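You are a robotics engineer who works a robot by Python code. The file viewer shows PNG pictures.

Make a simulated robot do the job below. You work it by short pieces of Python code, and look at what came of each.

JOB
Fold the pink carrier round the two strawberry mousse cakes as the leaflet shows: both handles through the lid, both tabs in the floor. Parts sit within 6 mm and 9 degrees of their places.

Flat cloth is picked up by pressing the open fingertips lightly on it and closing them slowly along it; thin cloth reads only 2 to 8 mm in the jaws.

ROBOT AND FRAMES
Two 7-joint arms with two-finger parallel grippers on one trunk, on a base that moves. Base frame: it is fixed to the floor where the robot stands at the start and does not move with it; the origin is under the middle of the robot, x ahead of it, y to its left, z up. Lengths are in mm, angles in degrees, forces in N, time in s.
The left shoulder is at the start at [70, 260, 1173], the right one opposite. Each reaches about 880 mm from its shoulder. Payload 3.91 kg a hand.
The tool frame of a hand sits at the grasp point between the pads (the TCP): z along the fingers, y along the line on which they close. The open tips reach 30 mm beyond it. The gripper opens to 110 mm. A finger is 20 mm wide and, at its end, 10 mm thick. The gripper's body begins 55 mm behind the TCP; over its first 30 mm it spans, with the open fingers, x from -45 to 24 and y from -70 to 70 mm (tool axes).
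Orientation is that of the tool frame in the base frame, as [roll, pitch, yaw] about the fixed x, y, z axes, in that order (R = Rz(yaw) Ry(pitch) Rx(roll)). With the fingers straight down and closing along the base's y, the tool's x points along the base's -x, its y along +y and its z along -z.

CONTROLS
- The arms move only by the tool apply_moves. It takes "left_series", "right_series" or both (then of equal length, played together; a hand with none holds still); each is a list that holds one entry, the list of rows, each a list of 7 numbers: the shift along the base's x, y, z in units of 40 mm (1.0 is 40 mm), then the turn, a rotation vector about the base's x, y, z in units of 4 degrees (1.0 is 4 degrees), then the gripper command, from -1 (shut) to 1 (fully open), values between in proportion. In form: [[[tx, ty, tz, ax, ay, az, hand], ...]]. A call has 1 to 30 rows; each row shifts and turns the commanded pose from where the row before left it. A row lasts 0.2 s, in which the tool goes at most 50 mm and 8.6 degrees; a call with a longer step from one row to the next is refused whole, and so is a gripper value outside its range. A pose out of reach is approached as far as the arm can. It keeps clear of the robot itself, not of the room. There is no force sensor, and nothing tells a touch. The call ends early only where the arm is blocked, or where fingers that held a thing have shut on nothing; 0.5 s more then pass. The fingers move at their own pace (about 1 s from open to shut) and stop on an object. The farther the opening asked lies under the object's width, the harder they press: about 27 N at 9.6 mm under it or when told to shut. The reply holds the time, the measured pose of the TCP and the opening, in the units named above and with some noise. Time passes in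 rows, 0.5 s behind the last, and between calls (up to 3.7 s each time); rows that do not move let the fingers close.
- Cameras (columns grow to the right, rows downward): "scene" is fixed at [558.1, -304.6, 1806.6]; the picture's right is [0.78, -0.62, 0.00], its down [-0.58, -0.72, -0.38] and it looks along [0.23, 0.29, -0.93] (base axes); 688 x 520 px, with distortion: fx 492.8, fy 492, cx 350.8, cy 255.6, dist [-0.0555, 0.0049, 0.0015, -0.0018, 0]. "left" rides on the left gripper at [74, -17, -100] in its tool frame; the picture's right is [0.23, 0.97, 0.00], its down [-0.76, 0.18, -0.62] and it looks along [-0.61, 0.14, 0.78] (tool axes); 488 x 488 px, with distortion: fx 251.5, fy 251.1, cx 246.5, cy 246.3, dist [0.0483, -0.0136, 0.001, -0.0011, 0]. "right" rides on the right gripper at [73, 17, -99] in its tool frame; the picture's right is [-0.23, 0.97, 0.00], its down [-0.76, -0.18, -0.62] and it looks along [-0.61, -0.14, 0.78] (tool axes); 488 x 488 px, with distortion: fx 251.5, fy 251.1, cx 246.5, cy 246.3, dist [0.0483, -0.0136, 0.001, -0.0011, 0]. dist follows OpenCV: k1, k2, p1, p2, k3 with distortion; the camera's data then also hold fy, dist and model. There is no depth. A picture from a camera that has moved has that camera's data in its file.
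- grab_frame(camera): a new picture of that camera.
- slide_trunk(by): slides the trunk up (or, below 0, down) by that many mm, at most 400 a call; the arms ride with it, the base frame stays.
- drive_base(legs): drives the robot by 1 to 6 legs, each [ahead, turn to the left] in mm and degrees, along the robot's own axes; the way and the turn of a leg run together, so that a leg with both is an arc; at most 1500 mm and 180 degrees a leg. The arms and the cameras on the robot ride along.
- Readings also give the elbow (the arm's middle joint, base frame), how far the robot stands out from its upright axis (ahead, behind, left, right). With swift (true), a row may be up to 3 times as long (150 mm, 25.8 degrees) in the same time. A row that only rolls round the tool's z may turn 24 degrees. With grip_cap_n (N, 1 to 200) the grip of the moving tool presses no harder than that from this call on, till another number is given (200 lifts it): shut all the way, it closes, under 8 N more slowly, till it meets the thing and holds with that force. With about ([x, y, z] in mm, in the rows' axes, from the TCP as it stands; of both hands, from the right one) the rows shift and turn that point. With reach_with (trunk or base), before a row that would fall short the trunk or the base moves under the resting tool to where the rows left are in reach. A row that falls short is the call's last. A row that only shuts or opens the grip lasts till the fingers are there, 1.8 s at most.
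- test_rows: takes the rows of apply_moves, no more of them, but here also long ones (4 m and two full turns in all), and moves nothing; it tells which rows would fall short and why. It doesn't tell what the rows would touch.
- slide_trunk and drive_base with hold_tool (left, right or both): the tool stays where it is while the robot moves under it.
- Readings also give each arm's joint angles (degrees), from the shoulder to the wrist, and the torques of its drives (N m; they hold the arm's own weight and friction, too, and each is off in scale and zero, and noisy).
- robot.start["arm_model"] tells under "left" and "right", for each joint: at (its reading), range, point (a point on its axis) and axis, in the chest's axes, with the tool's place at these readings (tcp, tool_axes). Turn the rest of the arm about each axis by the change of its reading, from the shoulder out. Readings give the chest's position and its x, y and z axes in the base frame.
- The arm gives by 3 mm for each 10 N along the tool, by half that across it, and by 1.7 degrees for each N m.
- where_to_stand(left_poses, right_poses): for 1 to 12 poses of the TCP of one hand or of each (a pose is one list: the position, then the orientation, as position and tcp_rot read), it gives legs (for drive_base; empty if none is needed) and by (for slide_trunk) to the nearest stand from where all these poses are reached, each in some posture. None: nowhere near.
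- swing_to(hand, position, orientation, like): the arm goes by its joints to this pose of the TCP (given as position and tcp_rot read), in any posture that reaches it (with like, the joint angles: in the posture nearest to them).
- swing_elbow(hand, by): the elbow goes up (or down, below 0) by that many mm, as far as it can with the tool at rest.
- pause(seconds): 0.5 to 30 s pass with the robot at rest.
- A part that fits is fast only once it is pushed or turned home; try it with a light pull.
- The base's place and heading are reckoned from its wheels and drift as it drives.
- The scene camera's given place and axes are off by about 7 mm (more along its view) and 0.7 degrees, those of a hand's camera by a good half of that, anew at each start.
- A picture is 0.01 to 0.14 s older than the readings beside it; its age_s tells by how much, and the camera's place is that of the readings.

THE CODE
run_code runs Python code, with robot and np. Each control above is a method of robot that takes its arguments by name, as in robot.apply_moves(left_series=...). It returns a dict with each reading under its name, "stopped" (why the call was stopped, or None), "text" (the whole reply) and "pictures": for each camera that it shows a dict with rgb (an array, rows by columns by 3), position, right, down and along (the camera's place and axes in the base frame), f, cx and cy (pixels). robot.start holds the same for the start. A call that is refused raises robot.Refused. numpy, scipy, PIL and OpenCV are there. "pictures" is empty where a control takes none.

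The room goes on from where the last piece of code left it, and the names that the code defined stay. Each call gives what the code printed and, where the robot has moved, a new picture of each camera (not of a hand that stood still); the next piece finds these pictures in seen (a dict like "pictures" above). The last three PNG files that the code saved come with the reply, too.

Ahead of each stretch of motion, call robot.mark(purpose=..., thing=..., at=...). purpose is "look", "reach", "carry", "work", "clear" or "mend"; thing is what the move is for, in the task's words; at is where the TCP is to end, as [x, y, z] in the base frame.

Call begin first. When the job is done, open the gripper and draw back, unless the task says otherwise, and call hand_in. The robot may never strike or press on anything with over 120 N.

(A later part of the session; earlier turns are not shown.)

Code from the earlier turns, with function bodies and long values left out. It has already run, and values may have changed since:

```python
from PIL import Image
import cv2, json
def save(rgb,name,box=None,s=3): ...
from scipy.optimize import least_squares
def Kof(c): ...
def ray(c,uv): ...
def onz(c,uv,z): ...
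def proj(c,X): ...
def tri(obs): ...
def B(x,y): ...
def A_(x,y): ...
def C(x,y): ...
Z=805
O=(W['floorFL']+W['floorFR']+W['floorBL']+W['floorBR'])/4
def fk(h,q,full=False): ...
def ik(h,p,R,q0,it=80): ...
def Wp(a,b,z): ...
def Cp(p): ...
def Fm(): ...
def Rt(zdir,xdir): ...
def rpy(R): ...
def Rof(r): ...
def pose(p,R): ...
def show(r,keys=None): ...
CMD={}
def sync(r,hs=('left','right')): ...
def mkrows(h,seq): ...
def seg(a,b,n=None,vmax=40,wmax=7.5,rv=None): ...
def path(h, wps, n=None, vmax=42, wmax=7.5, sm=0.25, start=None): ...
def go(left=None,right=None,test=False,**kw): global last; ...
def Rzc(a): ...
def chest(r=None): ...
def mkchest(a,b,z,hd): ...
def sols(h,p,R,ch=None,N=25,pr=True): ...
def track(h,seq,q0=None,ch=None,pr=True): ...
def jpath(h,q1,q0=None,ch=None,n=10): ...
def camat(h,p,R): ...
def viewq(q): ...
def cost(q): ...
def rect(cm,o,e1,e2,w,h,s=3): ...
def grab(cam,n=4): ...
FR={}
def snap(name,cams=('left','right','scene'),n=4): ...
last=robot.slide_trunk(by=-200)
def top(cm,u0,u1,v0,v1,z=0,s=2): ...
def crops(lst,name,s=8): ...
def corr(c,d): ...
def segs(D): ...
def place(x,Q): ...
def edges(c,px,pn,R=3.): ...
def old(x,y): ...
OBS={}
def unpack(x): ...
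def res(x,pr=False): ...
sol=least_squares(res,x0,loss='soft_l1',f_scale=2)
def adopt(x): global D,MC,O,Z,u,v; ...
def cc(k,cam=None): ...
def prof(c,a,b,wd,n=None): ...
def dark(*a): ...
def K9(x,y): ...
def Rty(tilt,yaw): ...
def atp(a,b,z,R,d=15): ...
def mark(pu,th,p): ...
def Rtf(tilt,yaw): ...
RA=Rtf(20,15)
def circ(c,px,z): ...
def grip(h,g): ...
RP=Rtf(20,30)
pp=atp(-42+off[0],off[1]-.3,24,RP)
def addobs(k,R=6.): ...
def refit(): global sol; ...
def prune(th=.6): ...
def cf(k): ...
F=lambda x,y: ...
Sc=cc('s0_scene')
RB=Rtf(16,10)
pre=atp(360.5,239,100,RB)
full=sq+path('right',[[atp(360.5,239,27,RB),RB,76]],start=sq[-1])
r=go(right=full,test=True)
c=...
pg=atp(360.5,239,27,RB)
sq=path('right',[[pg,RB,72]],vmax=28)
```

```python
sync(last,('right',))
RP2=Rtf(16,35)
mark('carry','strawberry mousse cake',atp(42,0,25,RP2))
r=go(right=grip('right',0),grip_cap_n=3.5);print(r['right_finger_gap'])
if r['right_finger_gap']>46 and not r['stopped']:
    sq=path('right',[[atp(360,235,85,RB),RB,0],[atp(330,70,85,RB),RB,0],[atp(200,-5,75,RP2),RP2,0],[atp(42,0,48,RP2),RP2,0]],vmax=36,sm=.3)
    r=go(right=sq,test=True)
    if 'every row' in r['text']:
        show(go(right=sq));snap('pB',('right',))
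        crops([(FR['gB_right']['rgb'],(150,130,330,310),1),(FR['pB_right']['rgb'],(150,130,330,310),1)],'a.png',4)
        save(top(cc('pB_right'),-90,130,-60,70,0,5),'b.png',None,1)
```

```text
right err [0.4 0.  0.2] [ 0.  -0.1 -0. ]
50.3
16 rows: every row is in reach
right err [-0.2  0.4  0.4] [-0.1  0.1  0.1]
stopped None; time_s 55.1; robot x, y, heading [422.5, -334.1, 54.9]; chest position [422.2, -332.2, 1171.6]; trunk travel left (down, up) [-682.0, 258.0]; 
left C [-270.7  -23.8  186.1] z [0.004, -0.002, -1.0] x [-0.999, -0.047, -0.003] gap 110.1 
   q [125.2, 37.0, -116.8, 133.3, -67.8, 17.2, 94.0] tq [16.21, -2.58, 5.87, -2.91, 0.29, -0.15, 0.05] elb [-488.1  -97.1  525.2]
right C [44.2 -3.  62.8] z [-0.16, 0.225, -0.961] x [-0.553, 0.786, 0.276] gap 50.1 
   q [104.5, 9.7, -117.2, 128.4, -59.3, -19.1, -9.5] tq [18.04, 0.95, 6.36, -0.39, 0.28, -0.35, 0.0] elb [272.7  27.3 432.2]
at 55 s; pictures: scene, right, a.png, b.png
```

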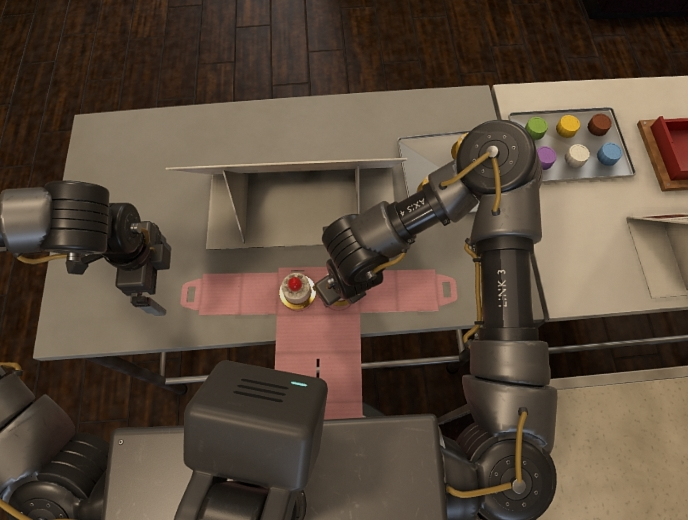

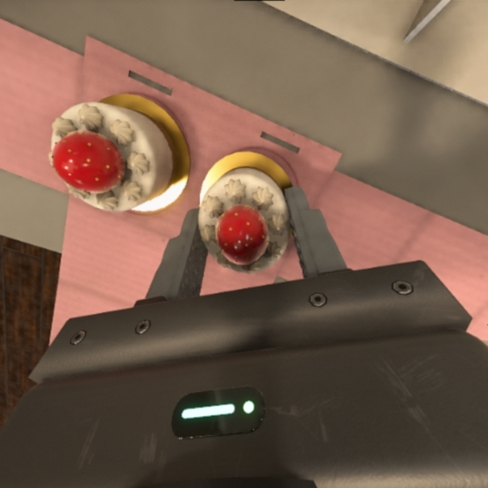

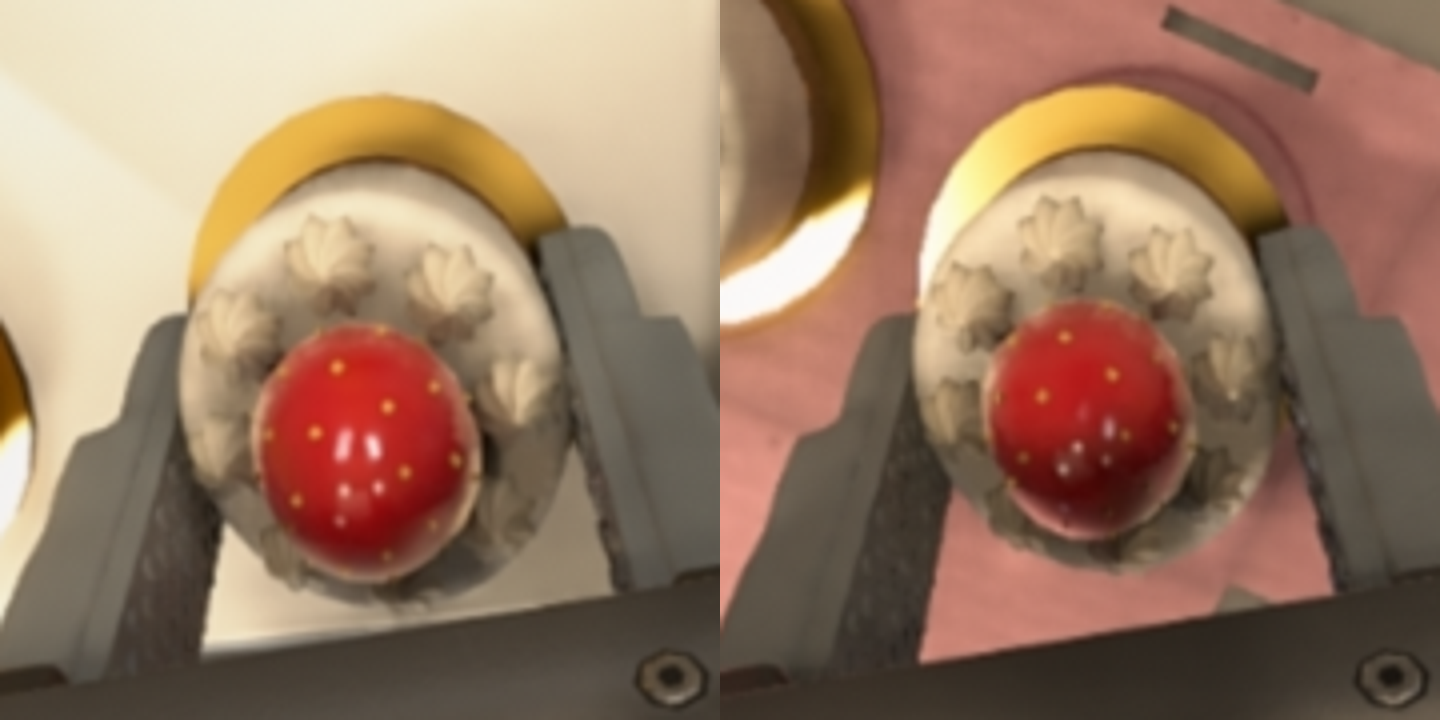

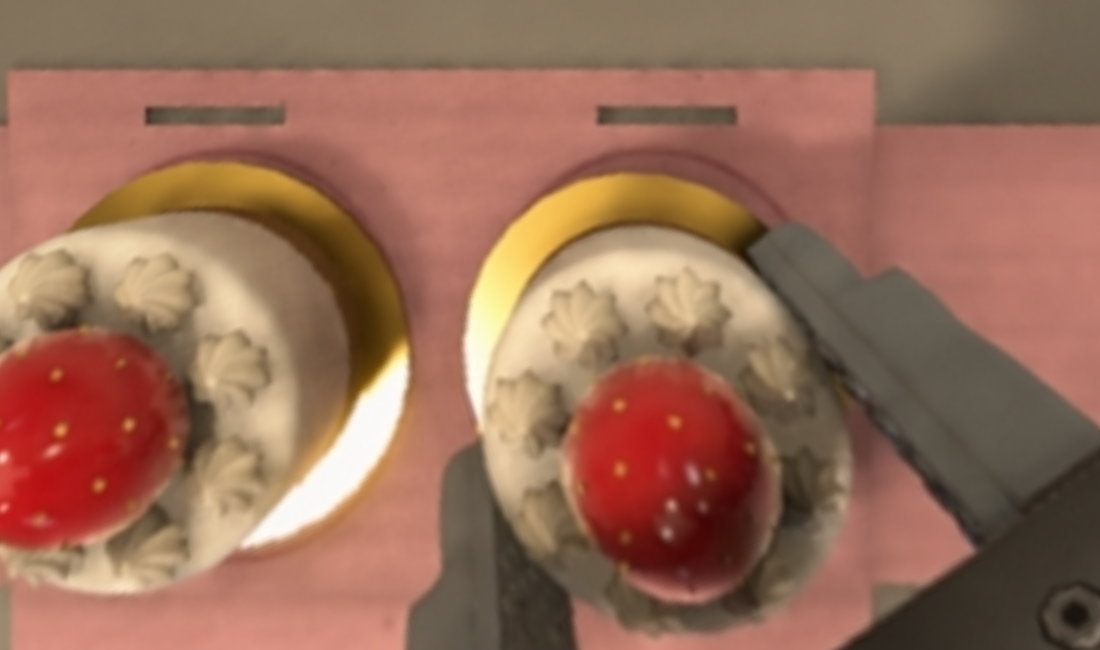

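```python
pp=atp(41,-1,30.5,RP2)
mark('carry','strawberry mousse cake',pp)
go(right=path('right',[[pp,RP2,0]],n=4))
up=atp(41,-1,100,RP2)
mark('clear','strawberry mousse cake',up)
show(go(right=[[pp,RP2,72]]+path('right',[[up,RP2,72]],start=[pp,RP2,72])));snap('dB')
addobs('dB_right',5);refit();prune(.8);refit();adopt(sol.x)
im=top(cf('dB_right'),-100,130,-60,70,2,5)
for a in (-42,42):cv2.circle(im,((a+100)*5,350),190,(0,0,255),1)
save(im,'b.png',None,1)
```

```text
right err [0.9 0.  0.8] [0.1 0.1 0.1]
right err [-0.9 -1.1 -0.3] [0.  0.1 0.1]
stopped None; time_s 58.0; robot x, y, heading [422.5, -334.1, 54.9]; chest position [420.9, -331.6, 1173.5]; trunk travel left (down, up) [-682.0, 258.0]; 
left C [-271.2  -23.9  186. ] z [0.004, -0.002, -1.0] x [-0.999, -0.047, -0.003] gap 110.1 
   q [125.0, 37.0, -116.9, 133.3, -67.7, 16.9, 94.0] tq [16.3, -2.9, 5.37, -2.59, 0.34, -0.17, 0.0] elb [-488.2  -94.9  526.2]
right C [ 42.5  -5.5 114.1] z [-0.161, 0.226, -0.961] x [-0.552, 0.786, 0.277] gap 72.1 
   q [111.3, 10.7, -113.2, 131.2, -60.4, -12.0, -6.4] tq [17.05, 0.37, 5.91, -1.63, 0.2, -0.23, -0.02] elb [275.6  10.9 480.2]
dB_right 70
hi_left 0.13 [0.18, 0.2, 0.17, 0.02, -0.04, 0.03]
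lo_left 0.1 [-0.27, -0.91, 0.12, -0.06, 0.04, 0.0]
hi_right 0.12 [0.24, -0.06, 0.14, 0.0, 0.02, -0.07]
lo_right 0.12 [0.23, -1.25, -0.67, -0.08, -0.03, 0.11]
s0_scene 0.11 [-0.01, 0.01, -0.0, -0.0, 0.0, 0.0]
pA_right 0.08 [0.02, -0.04, -0.38, 0.0, -0.02, 0.01]
dA_right 0.11 [0.62, -0.13, -0.39, 0.0, -0.05, 0.01]
dB_right 0.09 [0.64, -0.23, -0.37, -0.01, 0.02, -0.05]
left [-0.2 -0.2  0.2 -0.2  0.1  0.2 -0.1  0.5]
right [ 0.   0.4  0.2 -0.3 -0.3  0.2 -0.4  0.1]
(array([-21.1, -14.4,  13.7,   0.5]), array([  86.1,   57.1,   45.9,  249.5,  290.9,  262. ,  277.7,   17.5, -308. ]), {'left': array([ 2.3,  0.5,  3.3, -0.3, -0. , -0.2]), 'right': array([ 0.5,  1.6, -7. , -0.7,  0.1, -0.3]), 'scene': array([-6.4,  7.6, -2.3, -0.2,  0.8,  0.4])}, array([ 9.8, 30. ]))
[0.4 0.4 1.  0.1]
hi_left 0.13 [0.18, 0.2, 0.17, 0.02, -0.04, 0.03]
lo_left 0.1 [-0.27, -0.91, 0.12, -0.06, 0.04, 0.0]
hi_right 0.12 [0.24, -0.06, 0.14, 0.0, 0.02, -0.07]
lo_right 0.12 [0.23, -1.25, -0.67, -0.08, -0.03, 0.11]
s0_scene 0.11 [-0.01, 0.01, -0.0, -0.0, 0.0, 0.0]
pA_right 0.08 [0.02, -0.04, -0.38, 0.0, -0.02, 0.01]
dA_right 0.11 [0.62, -0.13, -0.39, 0.0, -0.05, 0.01]
dB_right 0.09 [0.64, -0.23, -0.37, -0.01, 0.02, -0.05]
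left [-0.2 -0.2  0.2 -0.2  0.1  0.2 -0.1  0.5]
right [ 0.   0.4  0.2 -0.3 -0.3  0.2 -0.4  0.1]
(array([-21.1, -14.4,  13.7,   0.5]), array([  86.1,   57.1,   45.9,  249.5,  290.9,  262. ,  277.7,   17.5, -308. ]), {'left': array([ 2.3,  0.5,  3.3, -0.3, -0. , -0.2]), 'right': array([ 0.5,  1.6, -7. , -0.7,  0.1, -0.3]), 'scene': array([-6.4,  7.6, -2.3, -0.2,  0.8,  0.4])}, array([ 9.8, 30. ]))
[0.4 0.4 1.  0.1]
at 58 s; pictures: scene, right, b.png
```

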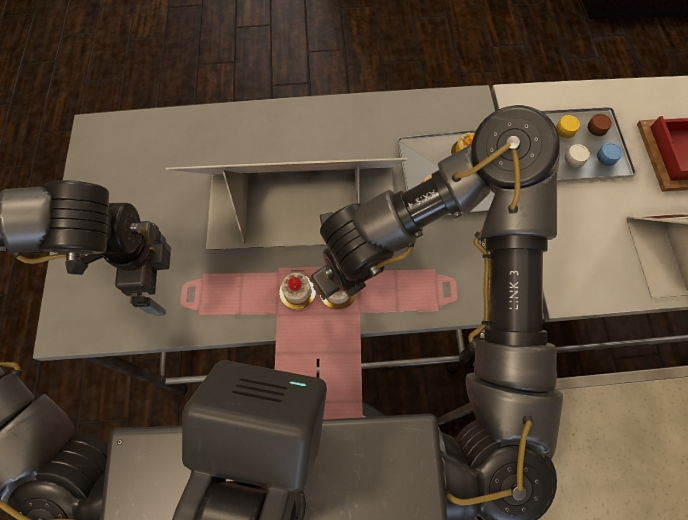

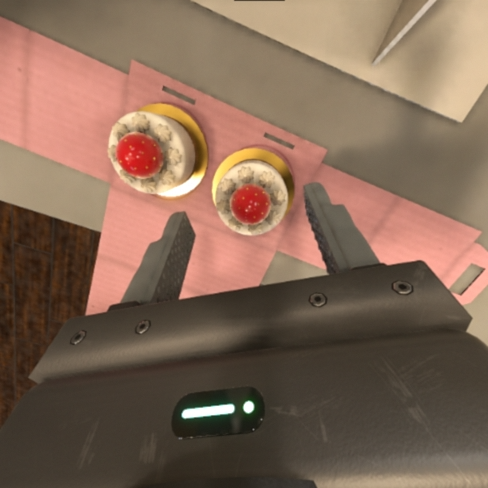

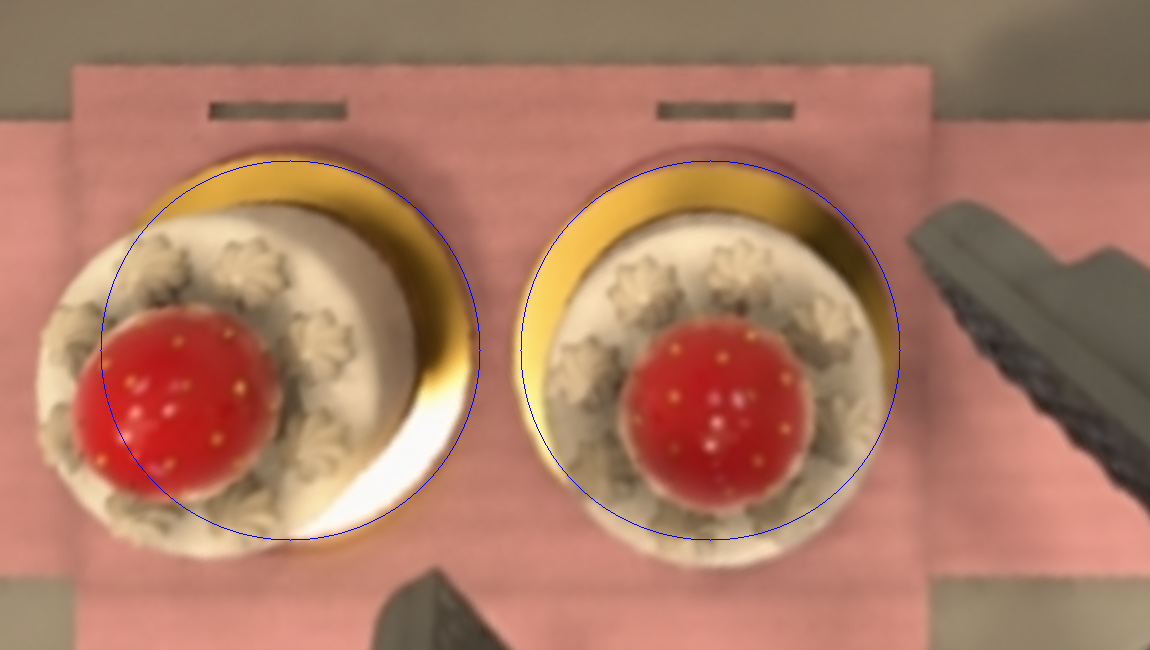

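```python
SG={'left':-1,'right':1};HZ=-.8;L1,L2,L3_=77.8,85.4,41.4;U0=86.1
def wing(h,a1,a2,a3=0,du=0):
    s=SG[h];d=lambda a:np.array([s*np.cos(np.radians(a)),0,np.sin(np.radians(a))])
    p0=np.array([s*U0+du,0,HZ]);p1=p0+L1*d(a1);p2=p1+L2*d(a2);return p0,p1,p2,p2+L3_*d(a3),d
def g1(h,a1,a2,g,dz=0,dv=0):
    p0,p1,p2,p3,d=wing(h,a1,a2);n=d(a2+90);return [Wp(*(p1+68*d(a2)+(29.2+dz)*n+[0,dv,0])),Rt(-n,d(a2)),g]
sl=path('left',[g1('left',0,0,110,25)],n=14)
sr=path('right',[[Wp(170,0,110),Rt([0,0,-1],[.7,.7,0]),100],g1('right',0,0,110,25)],wmax=8.2)
sl=[CMD['left']]*(len(sr)-8)+path('left',[g1('left',0,0,110,25)],n=8)
for h,s in (('left',sl),('right',sr)):
    f=s+[g1(h,0,0,110)]+[g1(h,a/10,a,110) for a in range(10,51,10)]
    go(**{h:f},test=True);_=track(h,f,pr=False);print(_[-1])
r=go(left=sl,right=sr,test=True)
if 'every row' in r['text']:
    mark('reach','pink carrier wings',g1('right',0,0,110)[0]);show(go(left=sl,right=sr));snap('w0')
    addobs('w0_left',5);addobs('w0_right',5)
    import io,contextlib
    with contextlib.redirect_stdout(io.StringIO()): refit()
    prune(.8);refit()
```

```text
23 rows: left hand would fall short: row 23 (row 23: the arm would meet the other arm; short by 7.0 mm and 5.0 degrees; no clear posture reaches the last pose from here; it does with the base 100.0 mm ahead and 0.0 to the left; it does with the tool turned by [-1.0, -13.0, -8.0] degrees about the base axes; with reach_with the robot looks for a place from which the rows are in reach)
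(array([ 107.5,  -20.9, -137.7,  102.4,  -83. ,   24.8,  103.4]), np.float64(0.05283791418348163))
23 rows: every row is in reach
(array([ 106.9,  -13.3, -137.8,  109.9,  -83. ,   21.4,  108.3]), np.float64(0.04247699171674078))
17 rows: every row is in reach
left err [-1.7 -0.4 -3. ] [0.  0.  0.2]
right err [-1.   0.2  0.9] [-0.2  0.1  0.2]
stopped None; time_s 61.9; robot x, y, heading [422.5, -334.1, 54.9]; chest position [421.9, -331.2, 1172.4]; trunk travel left (down, up) [-682.0, 258.0]; 
left C [-233.6   -0.4   50.4] z [-0.0, 0.0, -1.0] x [-1.0, -0.004, 0.0] gap 110.1 
   q [105.3, 27.7, -122.0, 123.9, -62.1, -1.9, 90.3] tq [18.1, 0.46, 5.89, -0.51, 0.26, -0.17, -0.13] elb [-438.5  -22.4  428. ]
right C [230.9   0.2  54.3] z [-0.002, -0.003, -1.0] x [1.0, 0.004, -0.002] gap 109.2 
   q [106.9, 35.9, -124.6, 127.8, -62.3, -3.3, 88.5] tq [16.86, -2.55, 5.74, -0.38, 0.0, 0.09, 0.0] elb [437.8 -23.6 430. ]
w0_left 36
w0_right 27
hi_left 0.14 [0.03, 0.18, 0.33, 0.01, -0.04, 0.05]
lo_left 0.09 [-0.38, -0.52, 0.07, -0.04, 0.04, 0.01]
hi_right 0.12 [0.51, -0.3, 0.6, 0.0, -0.0, -0.08]
lo_right 0.12 [0.52, -1.12, -0.37, -0.07, -0.06, 0.1]
s0_scene 0.11 [-0.01, 0.01, -0.0, -0.0, 0.0, 0.0]
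pA_right 0.08 [-0.0, 0.05, -0.78, 0.0, -0.01, 0.01]
dA_right 0.12 [0.53, -0.14, -0.71, -0.01, -0.03, 0.02]
dB_right 0.09 [0.44, -0.32, -0.72, -0.02, 0.03, -0.04]
w0_left 0.11 [0.35, -0.63, 0.11, -0.02, -0.01, -0.01]
w0_right 0.12 [0.45, -0.74, -0.87, -0.01, -0.02, -0.01]
left [-0.2 -0.3  0.2 -0.1  0.2  0.2 -0.1  0.6]
right [ 0.2  0.3  0.3 -0.4 -0.6  0.5 -0.7  0.3]
(array([-21.3, -14.1,  14.8,   0.5]), array([  85.9,   57. ,   45.8,  249. ,  290.2,  261.3,  277.1,   17.5, -308. ]), {'left': array([ 2.2,  0.2,  3.5, -0.2, -0. , -0.2]), 'right': array([ 0.5,  1.3, -7.3, -0.6,  0.1, -0.3]), 'scene': array([-6.4,  7.2, -0.8, -0.2,  0.9,  0.5])}, array([ 9.8, 30.1]))
[0.3 0.3 0.9 0.1]
at 62 s; pictures: scene, right, left
```

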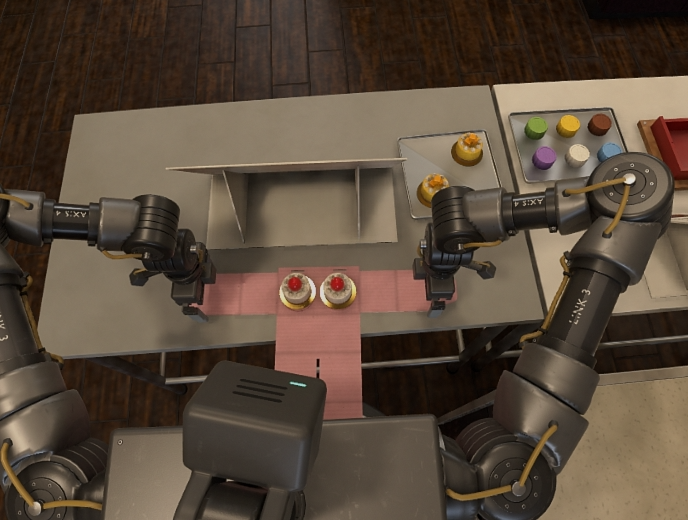

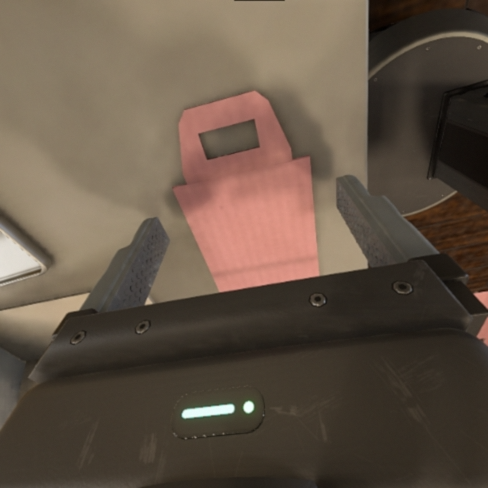

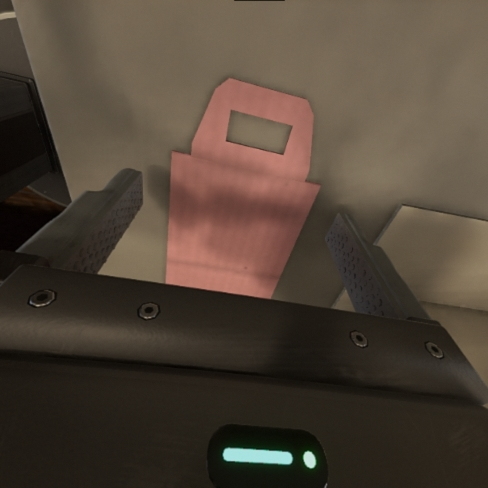

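```python
adopt(sol.x);U0=85.9;L1,L2,L3_=77.7,85.3,41.3
def bias(h,k=1.): CMD[h][0]=CMD[h][0]+k*(np.array(last[h+'_position'])-CMD[h][0])
bias('left',.9)
mark('reach','pink carrier wings',g1('right',0,0,110)[0])
show(go(left=path('left',[g1('left',0,0,99,-1.8)],n=4),right=path('right',[g1('right',0,0,99,-1.8)],n=4),grip_cap_n=9));snap('w1',('left','right'))
crops([(FR['w1_left']['rgb'],(90,40,400,280),1.2),(FR['w1_right']['rgb'],(90,40,400,280),1.2)],'a.png',2.5)
```

```text
left err [ 0.8 -1.1  2.5] [0.  0.  0.2]
right err [ 0.3 -0.6  3.8] [0.1 0.  0.2]
stopped None; time_s 63.1; robot x, y, heading [422.5, -334.1, 54.9]; chest position [420.3, -333.2, 1172.9]; trunk travel left (down, up) [-682.0, 258.0]; 
left C [-230.8   -1.1   29.1] z [-0.0, 0.0, -1.0] x [-1.0, -0.003, 0.0] gap 100.8 
   q [102.3, 27.2, -122.7, 122.5, -61.4, -4.5, 89.3] tq [17.48, 0.46, 5.5, -0.71, 0.43, -0.29, -0.15] elb [-434.   -16.7  408.3]
right C [231.9  -0.6  30.4] z [-0.0, 0.002, -1.0] x [1.0, 0.003, 0.0] gap 99.8 
   q [103.5, 35.4, -125.1, 126.0, -61.5, -6.2, 87.1] tq [14.57, -1.63, 4.36, 0.16, 0.38, 0.09, 0.1] elb [437.1 -18.7 410.6]
at 63 s; pictures: scene, right, left, a.png
```

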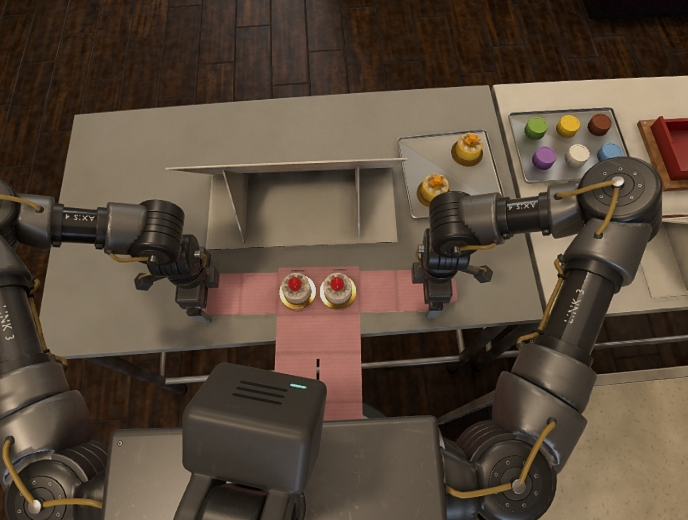

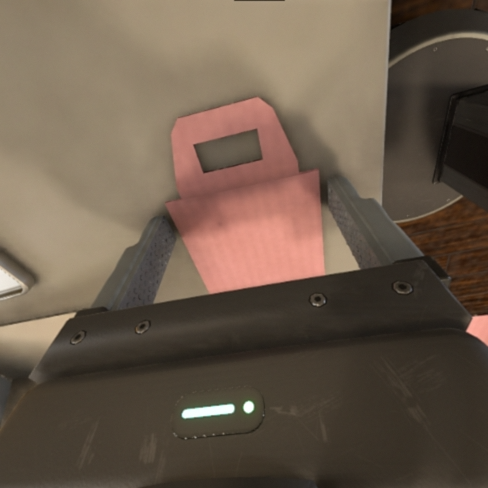

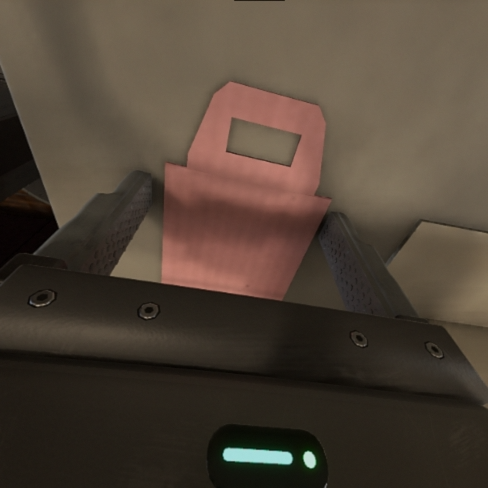

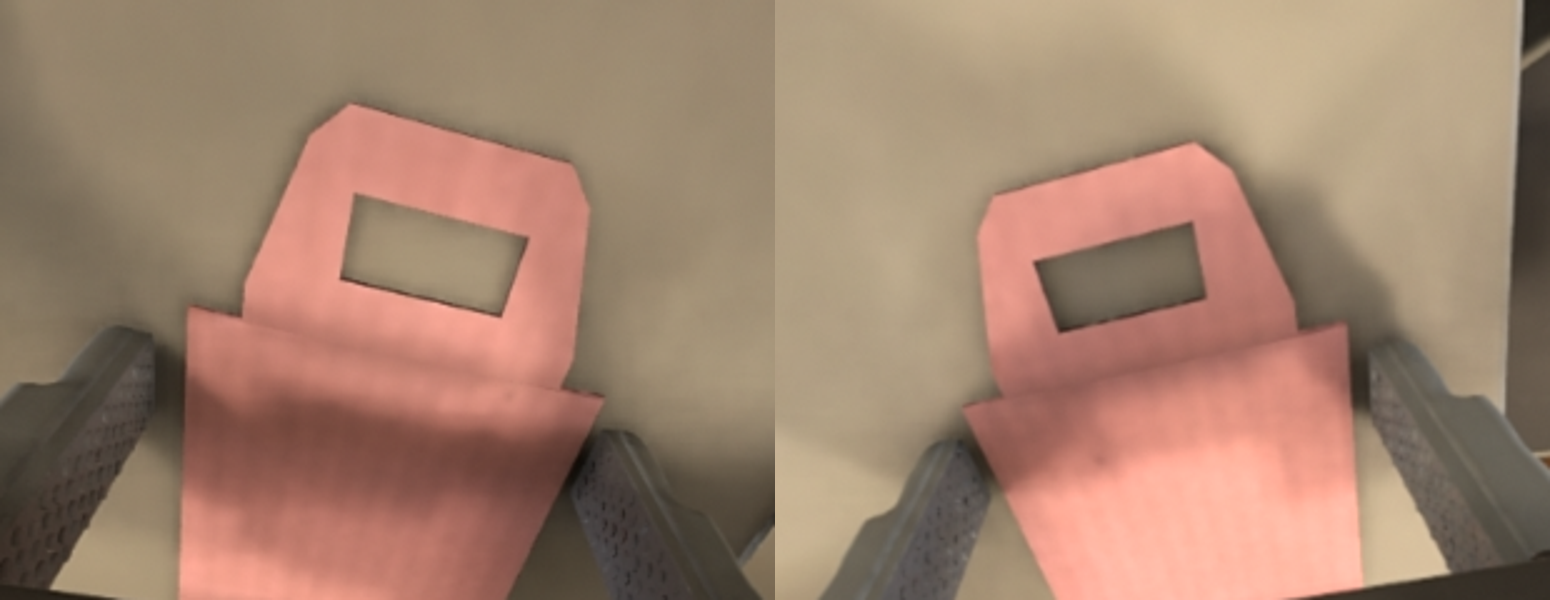

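```python
mark('work','pink carrier wings',CMD['left'][0])
a=g1('left',0,0,0,-1.6,1.2);b=g1('right',0,0,0,-.3,.8)
show(go(left=[a,a],right=[b,b],grip_cap_n=10));snap('w2',('left','right'))
crops([(FR['w2_left']['rgb'],(90,40,400,280),1.2),(FR['w2_right']['rgb'],(90,40,400,280),1.2)],'a.png',2.5)
```

```text
left err [ 0.  -1.1  3.7] [0.  0.  0.2]
right err [ 0.  -1.   2.3] [0.1 0.  0.2]
stopped None; time_s 64.0; robot x, y, heading [422.5, -334.1, 54.9]; chest position [420.3, -333.2, 1172.6]; trunk travel left (down, up) [-682.0, 258.0]; 
left C [-231.6    0.1   30.5] z [-0.0, 0.0, -1.0] x [-1.0, -0.003, 0.0] gap 91.1 
   q [102.3, 27.2, -122.6, 122.2, -61.4, -4.3, 89.1] tq [17.92, 0.34, 5.43, -0.89, 0.37, -0.51, -0.05] elb [-434.   -16.7  408.3]
right C [231.6  -0.2  30.4] z [-0.0, 0.002, -1.0] x [1.0, 0.003, 0.0] gap 90.7 
   q [103.5, 35.4, -125.1, 126.0, -61.5, -6.2, 87.1] tq [15.13, -1.33, 4.72, 0.36, 0.17, 0.03, 0.07] elb [437.1 -18.7 410.6]
at 64 s; pictures: scene, right, left, a.png
```

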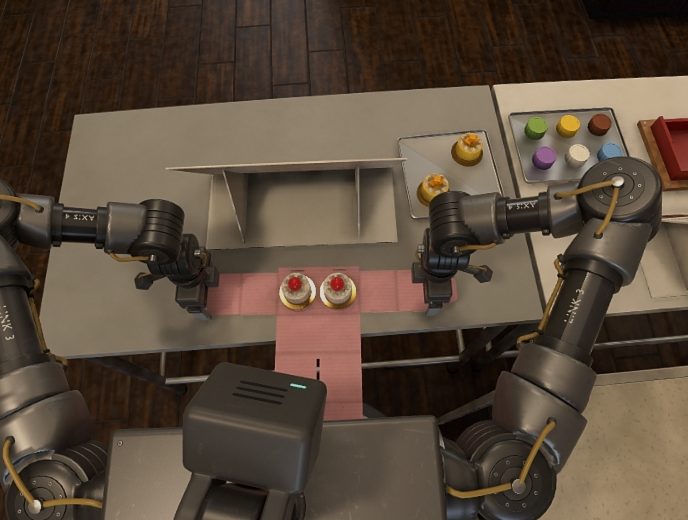

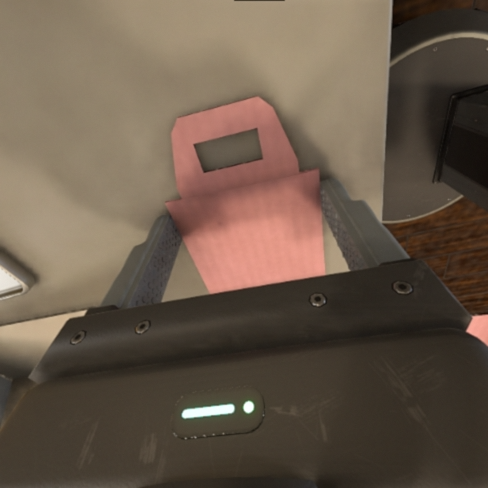

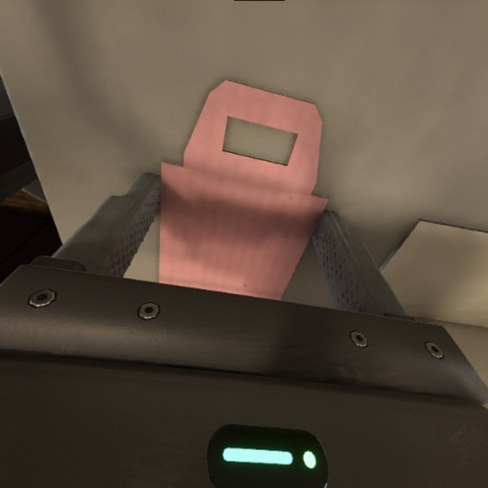

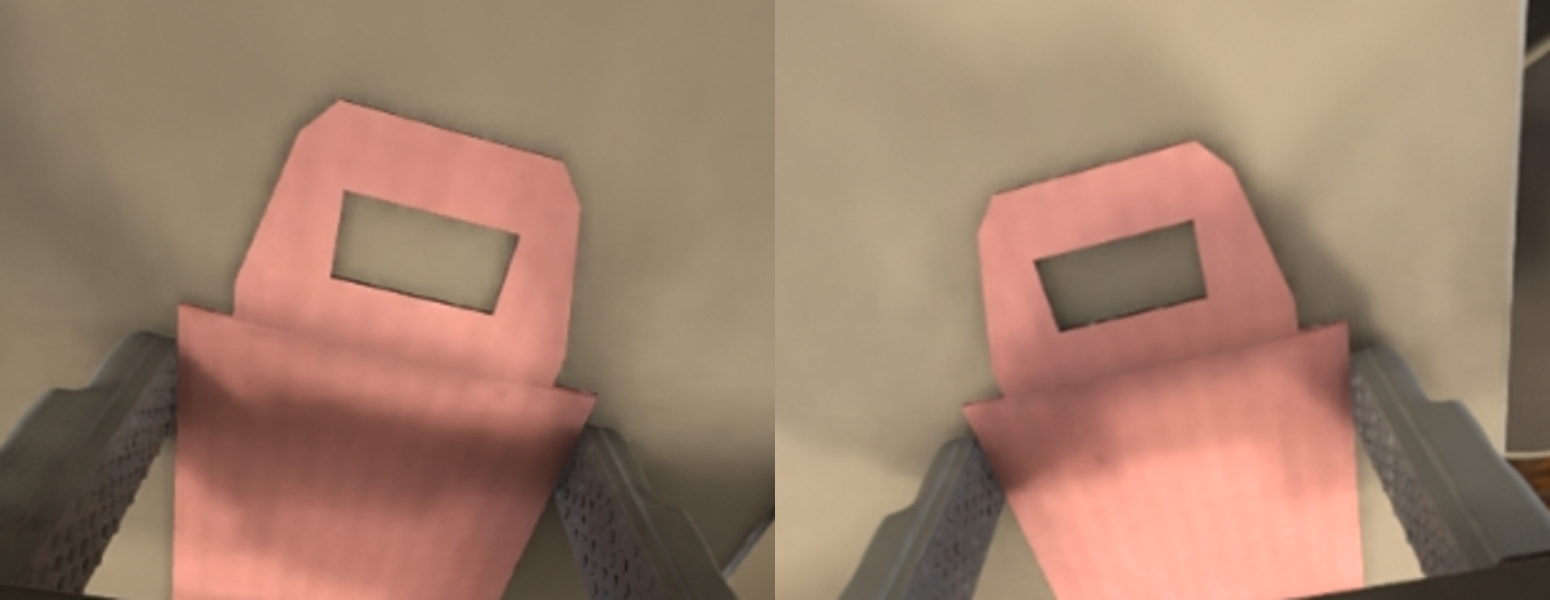

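```python
HZ=1.0
def ease(n):
    w=np.ones(n);w[0]=w[-1]=.5;return np.cumsum(w)/w.sum()
sq=[g1('left',5*t,48*t,0,0,.8) for t in ease(9)]
r=go(left=sq,test=True)
if 'every row' in r['text']:
    mark('work','pink carrier left wing',sq[-1][0]);show(go(left=sq));snap('w3')
    save(FR['w3_scene']['rgb'],'a.png',(150,200,480,360),4)
```

```text
9 rows: every row is in reach
left err [-0.5 -1.4  1.4] [ 0.3  0.1 -0. ]
stopped None; time_s 66.9; robot x, y, heading [422.5, -334.1, 54.9]; chest position [420.5, -332.9, 1171.2]; trunk travel left (down, up) [-682.0, 258.0]; 
left C [-187.6   -0.6   79.2] z [-0.744, 0.004, -0.668] x [-0.668, -0.003, 0.744] gap 90.7 
   q [110.5, -20.7, -139.0, 104.9, -78.1, 25.2, 105.0] tq [17.66, 3.44, 3.14, -1.37, -0.59, -0.04, 0.01] elb [-130.9  -20.   452.7]
right C [230.4   0.4  29.4] z [-0.0, 0.002, -1.0] x [1.0, 0.001, 0.0] gap 90.9 
   q [103.5, 35.5, -125.0, 126.0, -61.6, -6.2, 87.1] tq [15.11, -2.35, 4.78, -0.22, 0.33, 0.12, 0.04] elb [437.1 -18.7 410.6]
at 67 s; pictures: scene, left, a.png
```

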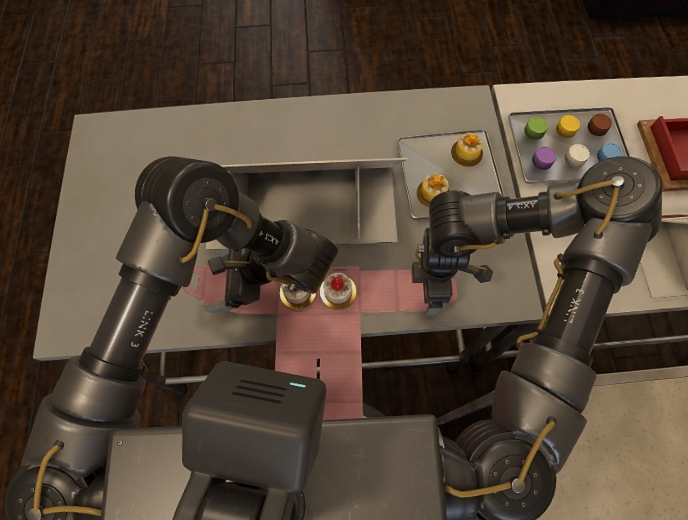

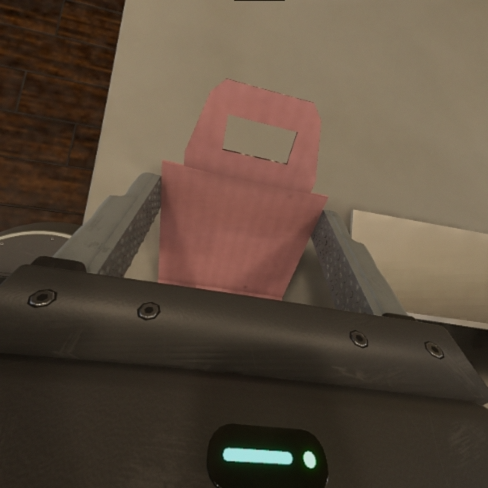

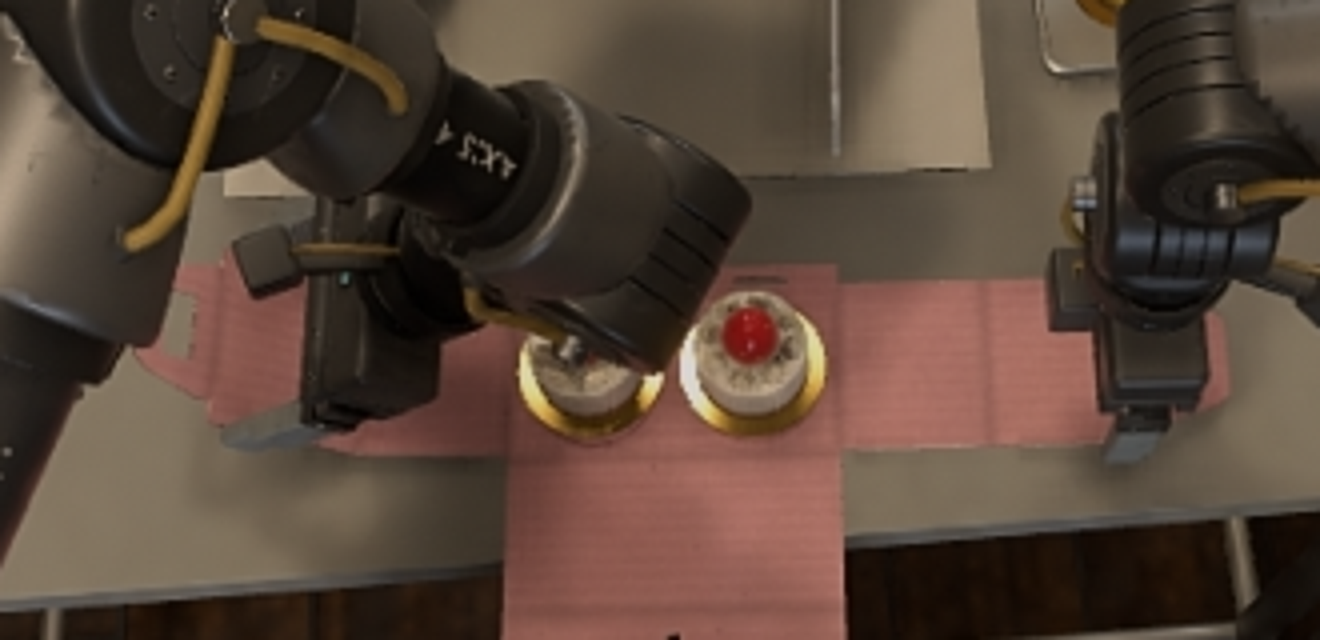

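```python
ST=dict(du=0,dv=0,yaw=0,l1=5,l2=48,l3=48,r1=0,r2=0,r3=0,b1=0,b2=0,b3=0,dz=0)
V0,B1,B2,B3=47.6,79.9,96.9,78.9
def strap(b1,b2,b3):
    d=lambda a:np.array([0,-np.cos(np.radians(a)),np.sin(np.radians(a))])
    p0=np.array([0,-V0,HZ]);p1=p0+B1*d(b1);p2=p1+B2*d(b2);return p0,p1,p2,p2+B3*d(b3),d
def model(s):
    E={};ev=np.array([0,1.,0]);eu=np.array([1.,0,0])
    E['floor']=[np.array([-U0,45.8,HZ]),np.array([-U0,57,HZ]),np.array([U0,57,HZ]),np.array([U0,45.8,HZ])]
    for k in (-1,1):E['slot%d'%k]=[np.array([k*a,b,HZ+.7]) for a,b in [(31.2,46.7),(58.6,46.7),(58.6,50.4),(31.2,50.4),(31.2,46.7)]]
    for h,k in (('left','l'),('right','r')):
        p0,p1,p2,p3,d=wing(h,s[k+'1'],s[k+'2'],s[k+'3']);w=45.8*ev;e=d(s[k+'3'])
        E[k+'wall']=[p0-w,p1-w,p1+w,p0+w,p0-w];E[k+'top']=[p1-w,p2-w,p2-35*ev,p2+35*ev,p2+w,p1+w]
        o=[(0,35),(6,35),(36.5,24),(41.3,19.3)];E[k+'handle']=[p2+a*e-b*ev for a,b in o]+[p2+a*e+b*ev for a,b in o[::-1]]
        E[k+'hole']=[p2+a*e+b*ev for a,b in [(12.4,-17.4),(28.2,-17.4),(28.2,17.4),(12.4,17.4),(12.4,-17.4)]]
    p0,p1,p2,p3,d=strap(s['b1'],s['b2'],s['b3']);w=U0*eu
    E['back']=[p0-w,p1-w,p1+w,p0+w,p0-w];E['lid']=[p1-w,p2-w,p2+w,p1+w];e=d(s['b3'])
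    E['front']=[p2-w,p3-w]+[p3+a*eu+b*e for a,b in [(-58,0),(-57,1.7),(-33,1.7),(-32,0),(32,0),(33,1.7),(57,1.7),(58,0)]]+[p3+w,p2+w];e=d(s['b2'])
    E['slit']=[p1+a*eu+b*e for a,b in [(-2.6,12.8),(-2.6,87),(2.6,87),(2.6,12.8),(-2.6,12.8)]]
    Ry=Rzc(s['yaw']);return {k:O+(np.array(p)@Ry.T+[s['du'],s['dv'],s['dz']])@Fm().T for k,p in E.items()}
def over(k,box=None,sc=3,s=None,gain=1.2,draw=True):
    c=cc(k);box=box or (0,0,488,330)
    im=np.array(Image.fromarray(np.clip(c['rgb']*gain,0,255).astype(np.uint8)).crop(box).resize((int((box[2]-box[0])*sc),int((box[3]-box[1])*sc)),Image.BICUBIC))
    if draw:
      for n,p in model(s or ST).items():
        for a,b in zip(p[:-1],p[1:]):
            X=a+np.linspace(0,1,8)[:,None]*(b-a);dd=X-c['position']
            ok=dd@c['along']/np.linalg.norm(dd,axis=1)>.55
            if ok.sum()>1:cv2.polylines(im,[((proj(c,X[ok])+.5-box[:2])*sc*16-8).astype(np.int32)],False,(0,60,255),1,cv2.LINE_AA,4)
    return im
def fitpts(obs,keys,s=None,sig=None):
    s=dict(s or ST);x0=np.array([s[k] for k in keys],float)
    def f(x):
        E=model({**s,**dict(zip(keys,x))});return np.concatenate([proj(cc(k),E[n][i])[0]-px for k,n,i,px in obs]+[(x-x0)/np.array(sig or [50]*len(keys))])
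    r=least_squares(f,x0);print({k:round(float(a),1) for k,a in zip(keys,r.x)},'res',r.fun[:-len(keys)]);return dict(zip(keys,r.x))
e=g1('left',5,48,104,25,.8)
mark('clear','pink carrier left wing',e[0])
show(go(left=grip('left',104)+path('left',[e],n=2,start=[*CMD['left'][:2],104])));snap('w4')
save(over('w4_left'),'a.png',None,1)
```

```text
left err [0.6 0.1 1.5] [ 0.3  0.1 -0. ]
stopped None; time_s 68.3; robot x, y, heading [422.5, -334.1, 54.9]; chest position [420.7, -333.0, 1171.2]; trunk travel left (down, up) [-682.0, 258.0]; 
left C [-167.9    0.9   96.1] z [-0.744, 0.004, -0.668] x [-0.668, -0.003, 0.744] gap 104.0 
   q [112.7, -22.4, -136.7, 103.5, -79.5, 28.4, 103.6] tq [18.38, 5.8, 2.78, -2.2, -1.25, -0.05, -0.17] elb [-121.   -30.   459.6]
right C [230.4   0.4  29.4] z [-0.0, 0.002, -1.0] x [1.0, 0.001, 0.0] gap 90.9 
   q [103.5, 35.5, -125.0, 126.0, -61.6, -6.2, 87.2] tq [15.25, -1.68, 4.74, -0.26, 0.32, 0.1, 0.03] elb [437.1 -18.7 410.6]
at 68 s; pictures: scene, left, a.png
```

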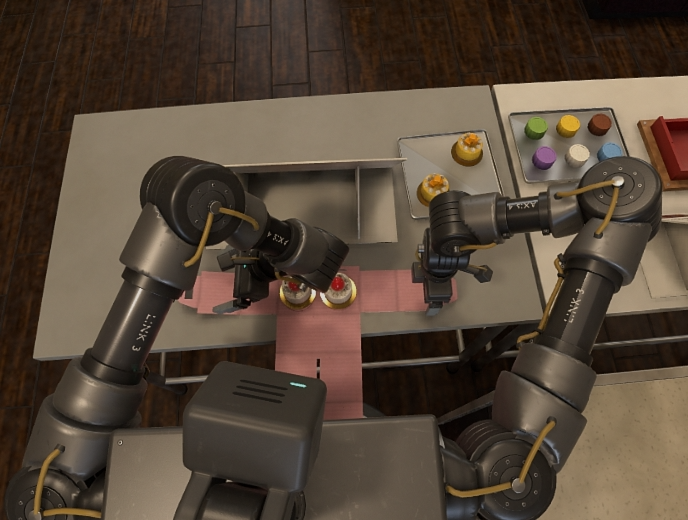

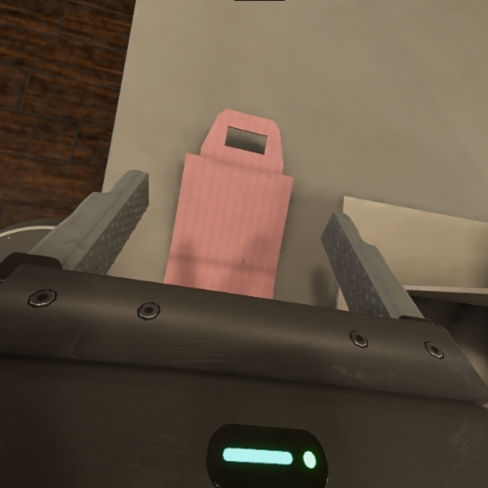

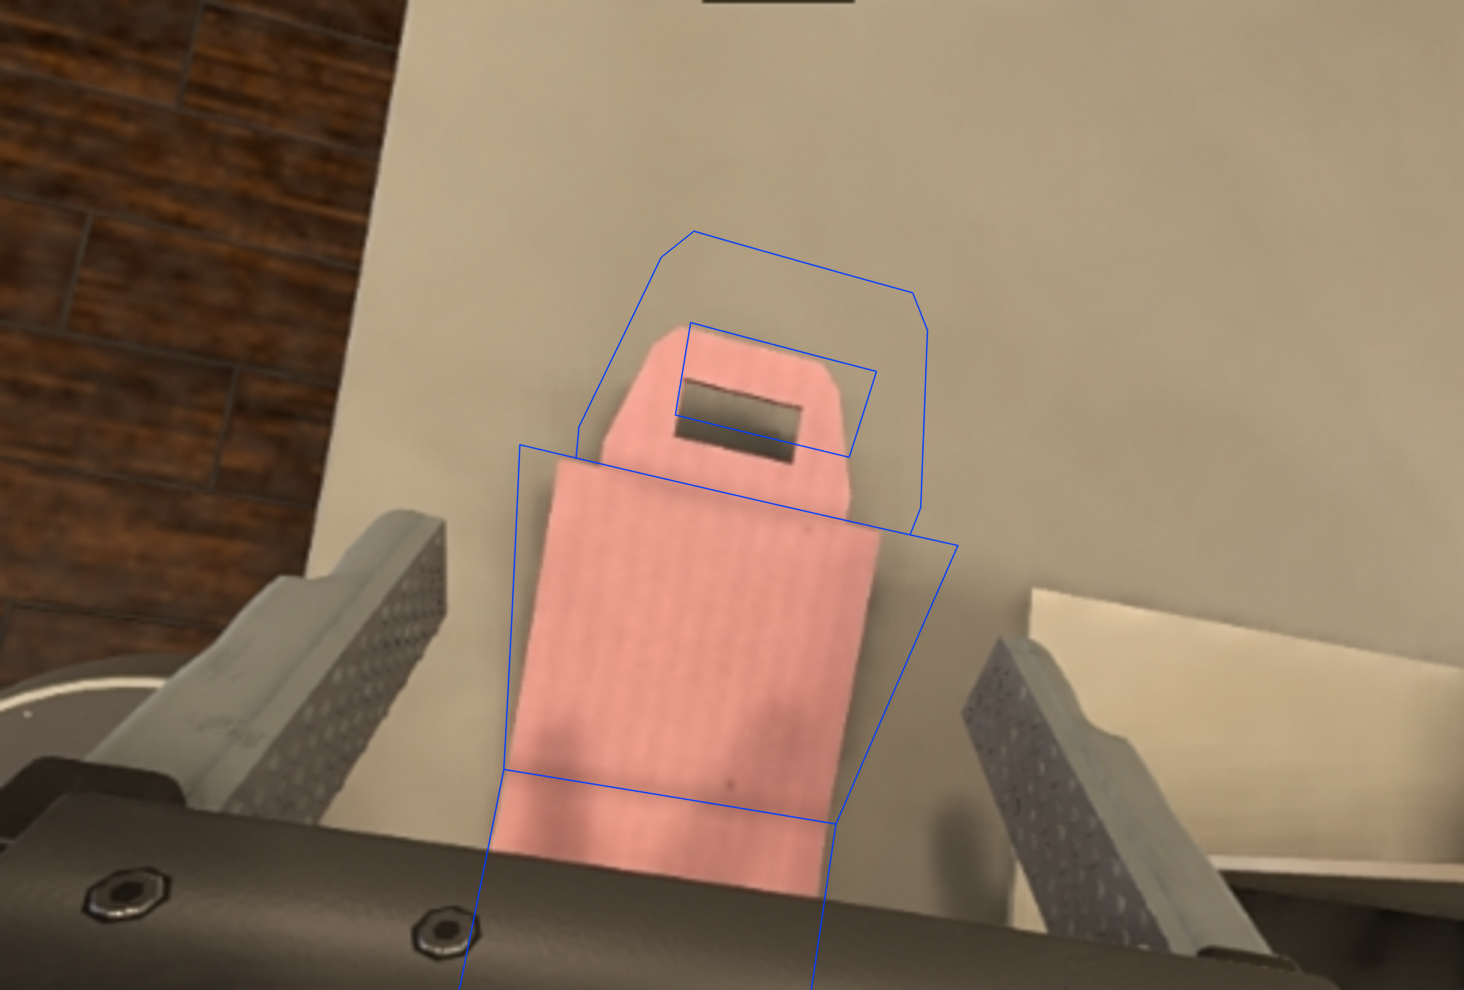

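```python
T3=lambda x,y:np.array([x/3-.5,y/3-.5])
r=fitpts([('w4_left','ltop',1,T3(559,461)),('w4_left','ltop',4,T3(881,532)),('w4_left','lhole',0,T3(674,437)),('w4_left','lhole',1,T3(684,378)),('w4_left','lhole',2,T3(803,407)),('w4_left','lhole',3,T3(793,464)),('w4_left','lhandle',3,T3(680,326)),('w4_left','lhandle',4,T3(820,362))],['l1','l2','l3','dv'])
ST.update(r)
save(over('w4_scene',(150,220,330,350),7),'a.png',None,1)
```

```text
{'l1': 3.3, 'l2': 8.1, 'l3': 14.8, 'dv': -0.8} res [ 0.  -0.9 -0.3  0.  -0.9 -0.  -0.8 -0.1  0.5  0.6  0.2  0.7  1.1 -0.1  0.1 -0. ]
at 68 s; pictures: a.png
```

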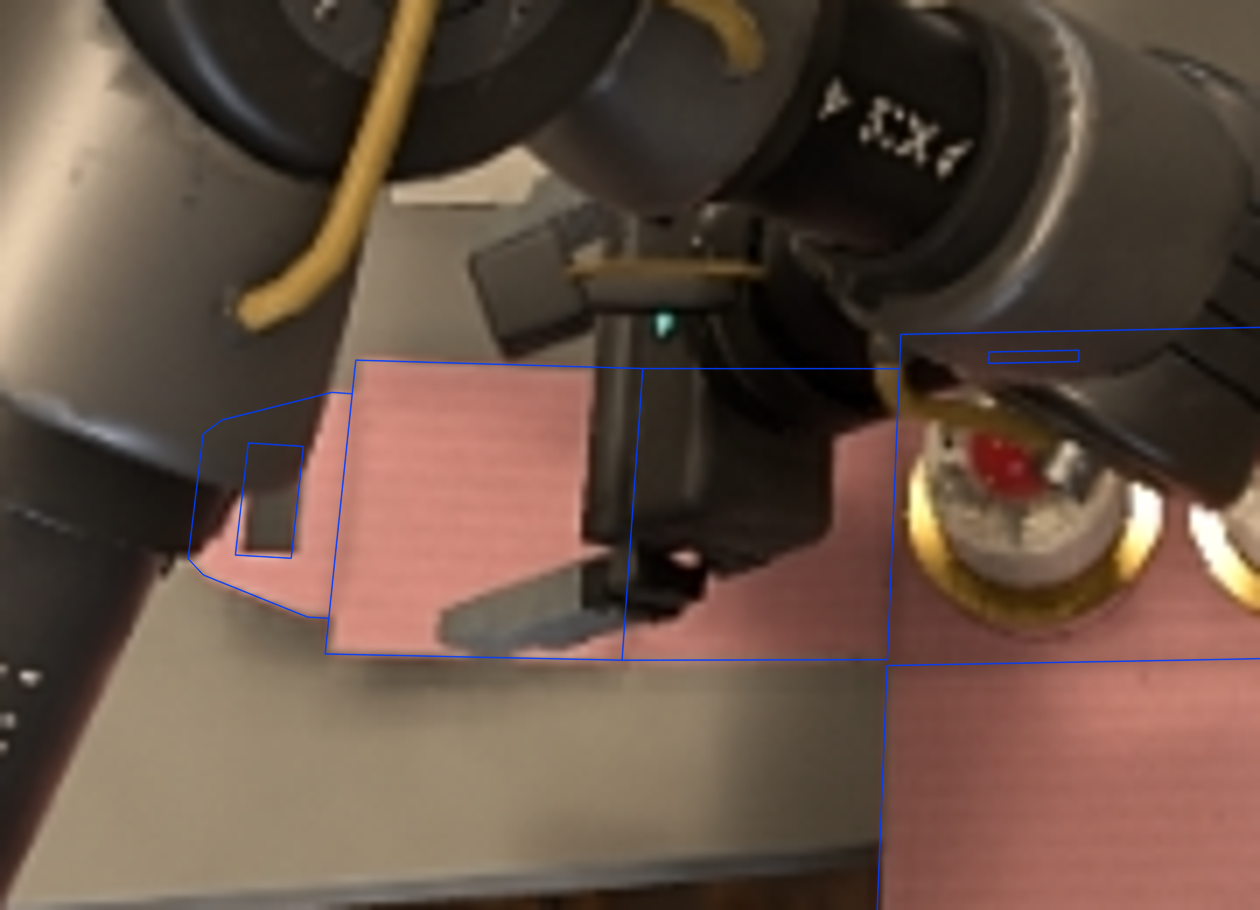

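```python
def Rfl(h,e):
    s=SG[h];e=np.radians(e);return Rt([-s*np.cos(e),0,-np.sin(e)],[0,1,0])
def scoop(h,ut,zp,e,g):
    # lower pad's tip edge at (|u|=ut, z=zp)
    s=SG[h];R=Rfl(h,e);er=np.radians(e);n=np.array([-s*np.sin(er),0,np.cos(er)])
    return [Wp(*(np.array([s*ut,0,zp])+n*g/2))-30*R[:,2],R,g]
preL=scoop('left',305,24,38,32)
sl=path('left',[[Wp(-255,0,112),Rt([-.05,0,-1],[-.7,.7,0]),70],preL],wmax=8.2)
sr=[CMD['right']]*(len(sl)-10)+[g1('right',3*t,52*t,0,0,.5) for t in ease(10)]
r=go(left=sl,right=sr,test=True)
if 'every row' in r['text']:
    mark('work','pink carrier right wing',sr[-1][0]);show(go(left=sl,right=sr));snap('w5')
    save(over('w5_left'),'a.png',None,1)
```

```text
18 rows: every row is in reach
left err [-0.8  0.5  0.5] [ 0.2 -0.2 -0. ]
right err [ 0.1 -0.6  0.9] [-0.3  0.4 -0.4]
stopped None; time_s 73.2; robot x, y, heading [422.5, -334.1, 54.9]; chest position [420.9, -332.5, 1171.7]; trunk travel left (down, up) [-682.0, 258.0]; 
left C [-319.6    0.5   55.6] z [0.79, 0.001, -0.613] x [0.001, 1.0, 0.003] gap 34.1 
   q [94.7, 67.5, -123.7, 110.2, -26.3, 31.7, -43.8] tq [15.05, 0.3, 8.02, 0.96, 1.42, 0.36, -0.08] elb [-616.3 -197.9  346.4]
right C [182.4  -0.1  77.5] z [0.784, -0.009, -0.621] x [0.621, -0.001, 0.784] gap 90.9 
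   q [108.8, -16.8, -141.4, 109.0, -79.2, 24.4, 108.1] tq [17.93, 2.82, 1.7, -1.04, -1.73, 0.44, -0.02] elb [107.6  -0.9 445. ]
at 73 s; pictures: scene, right, left, a.png
```

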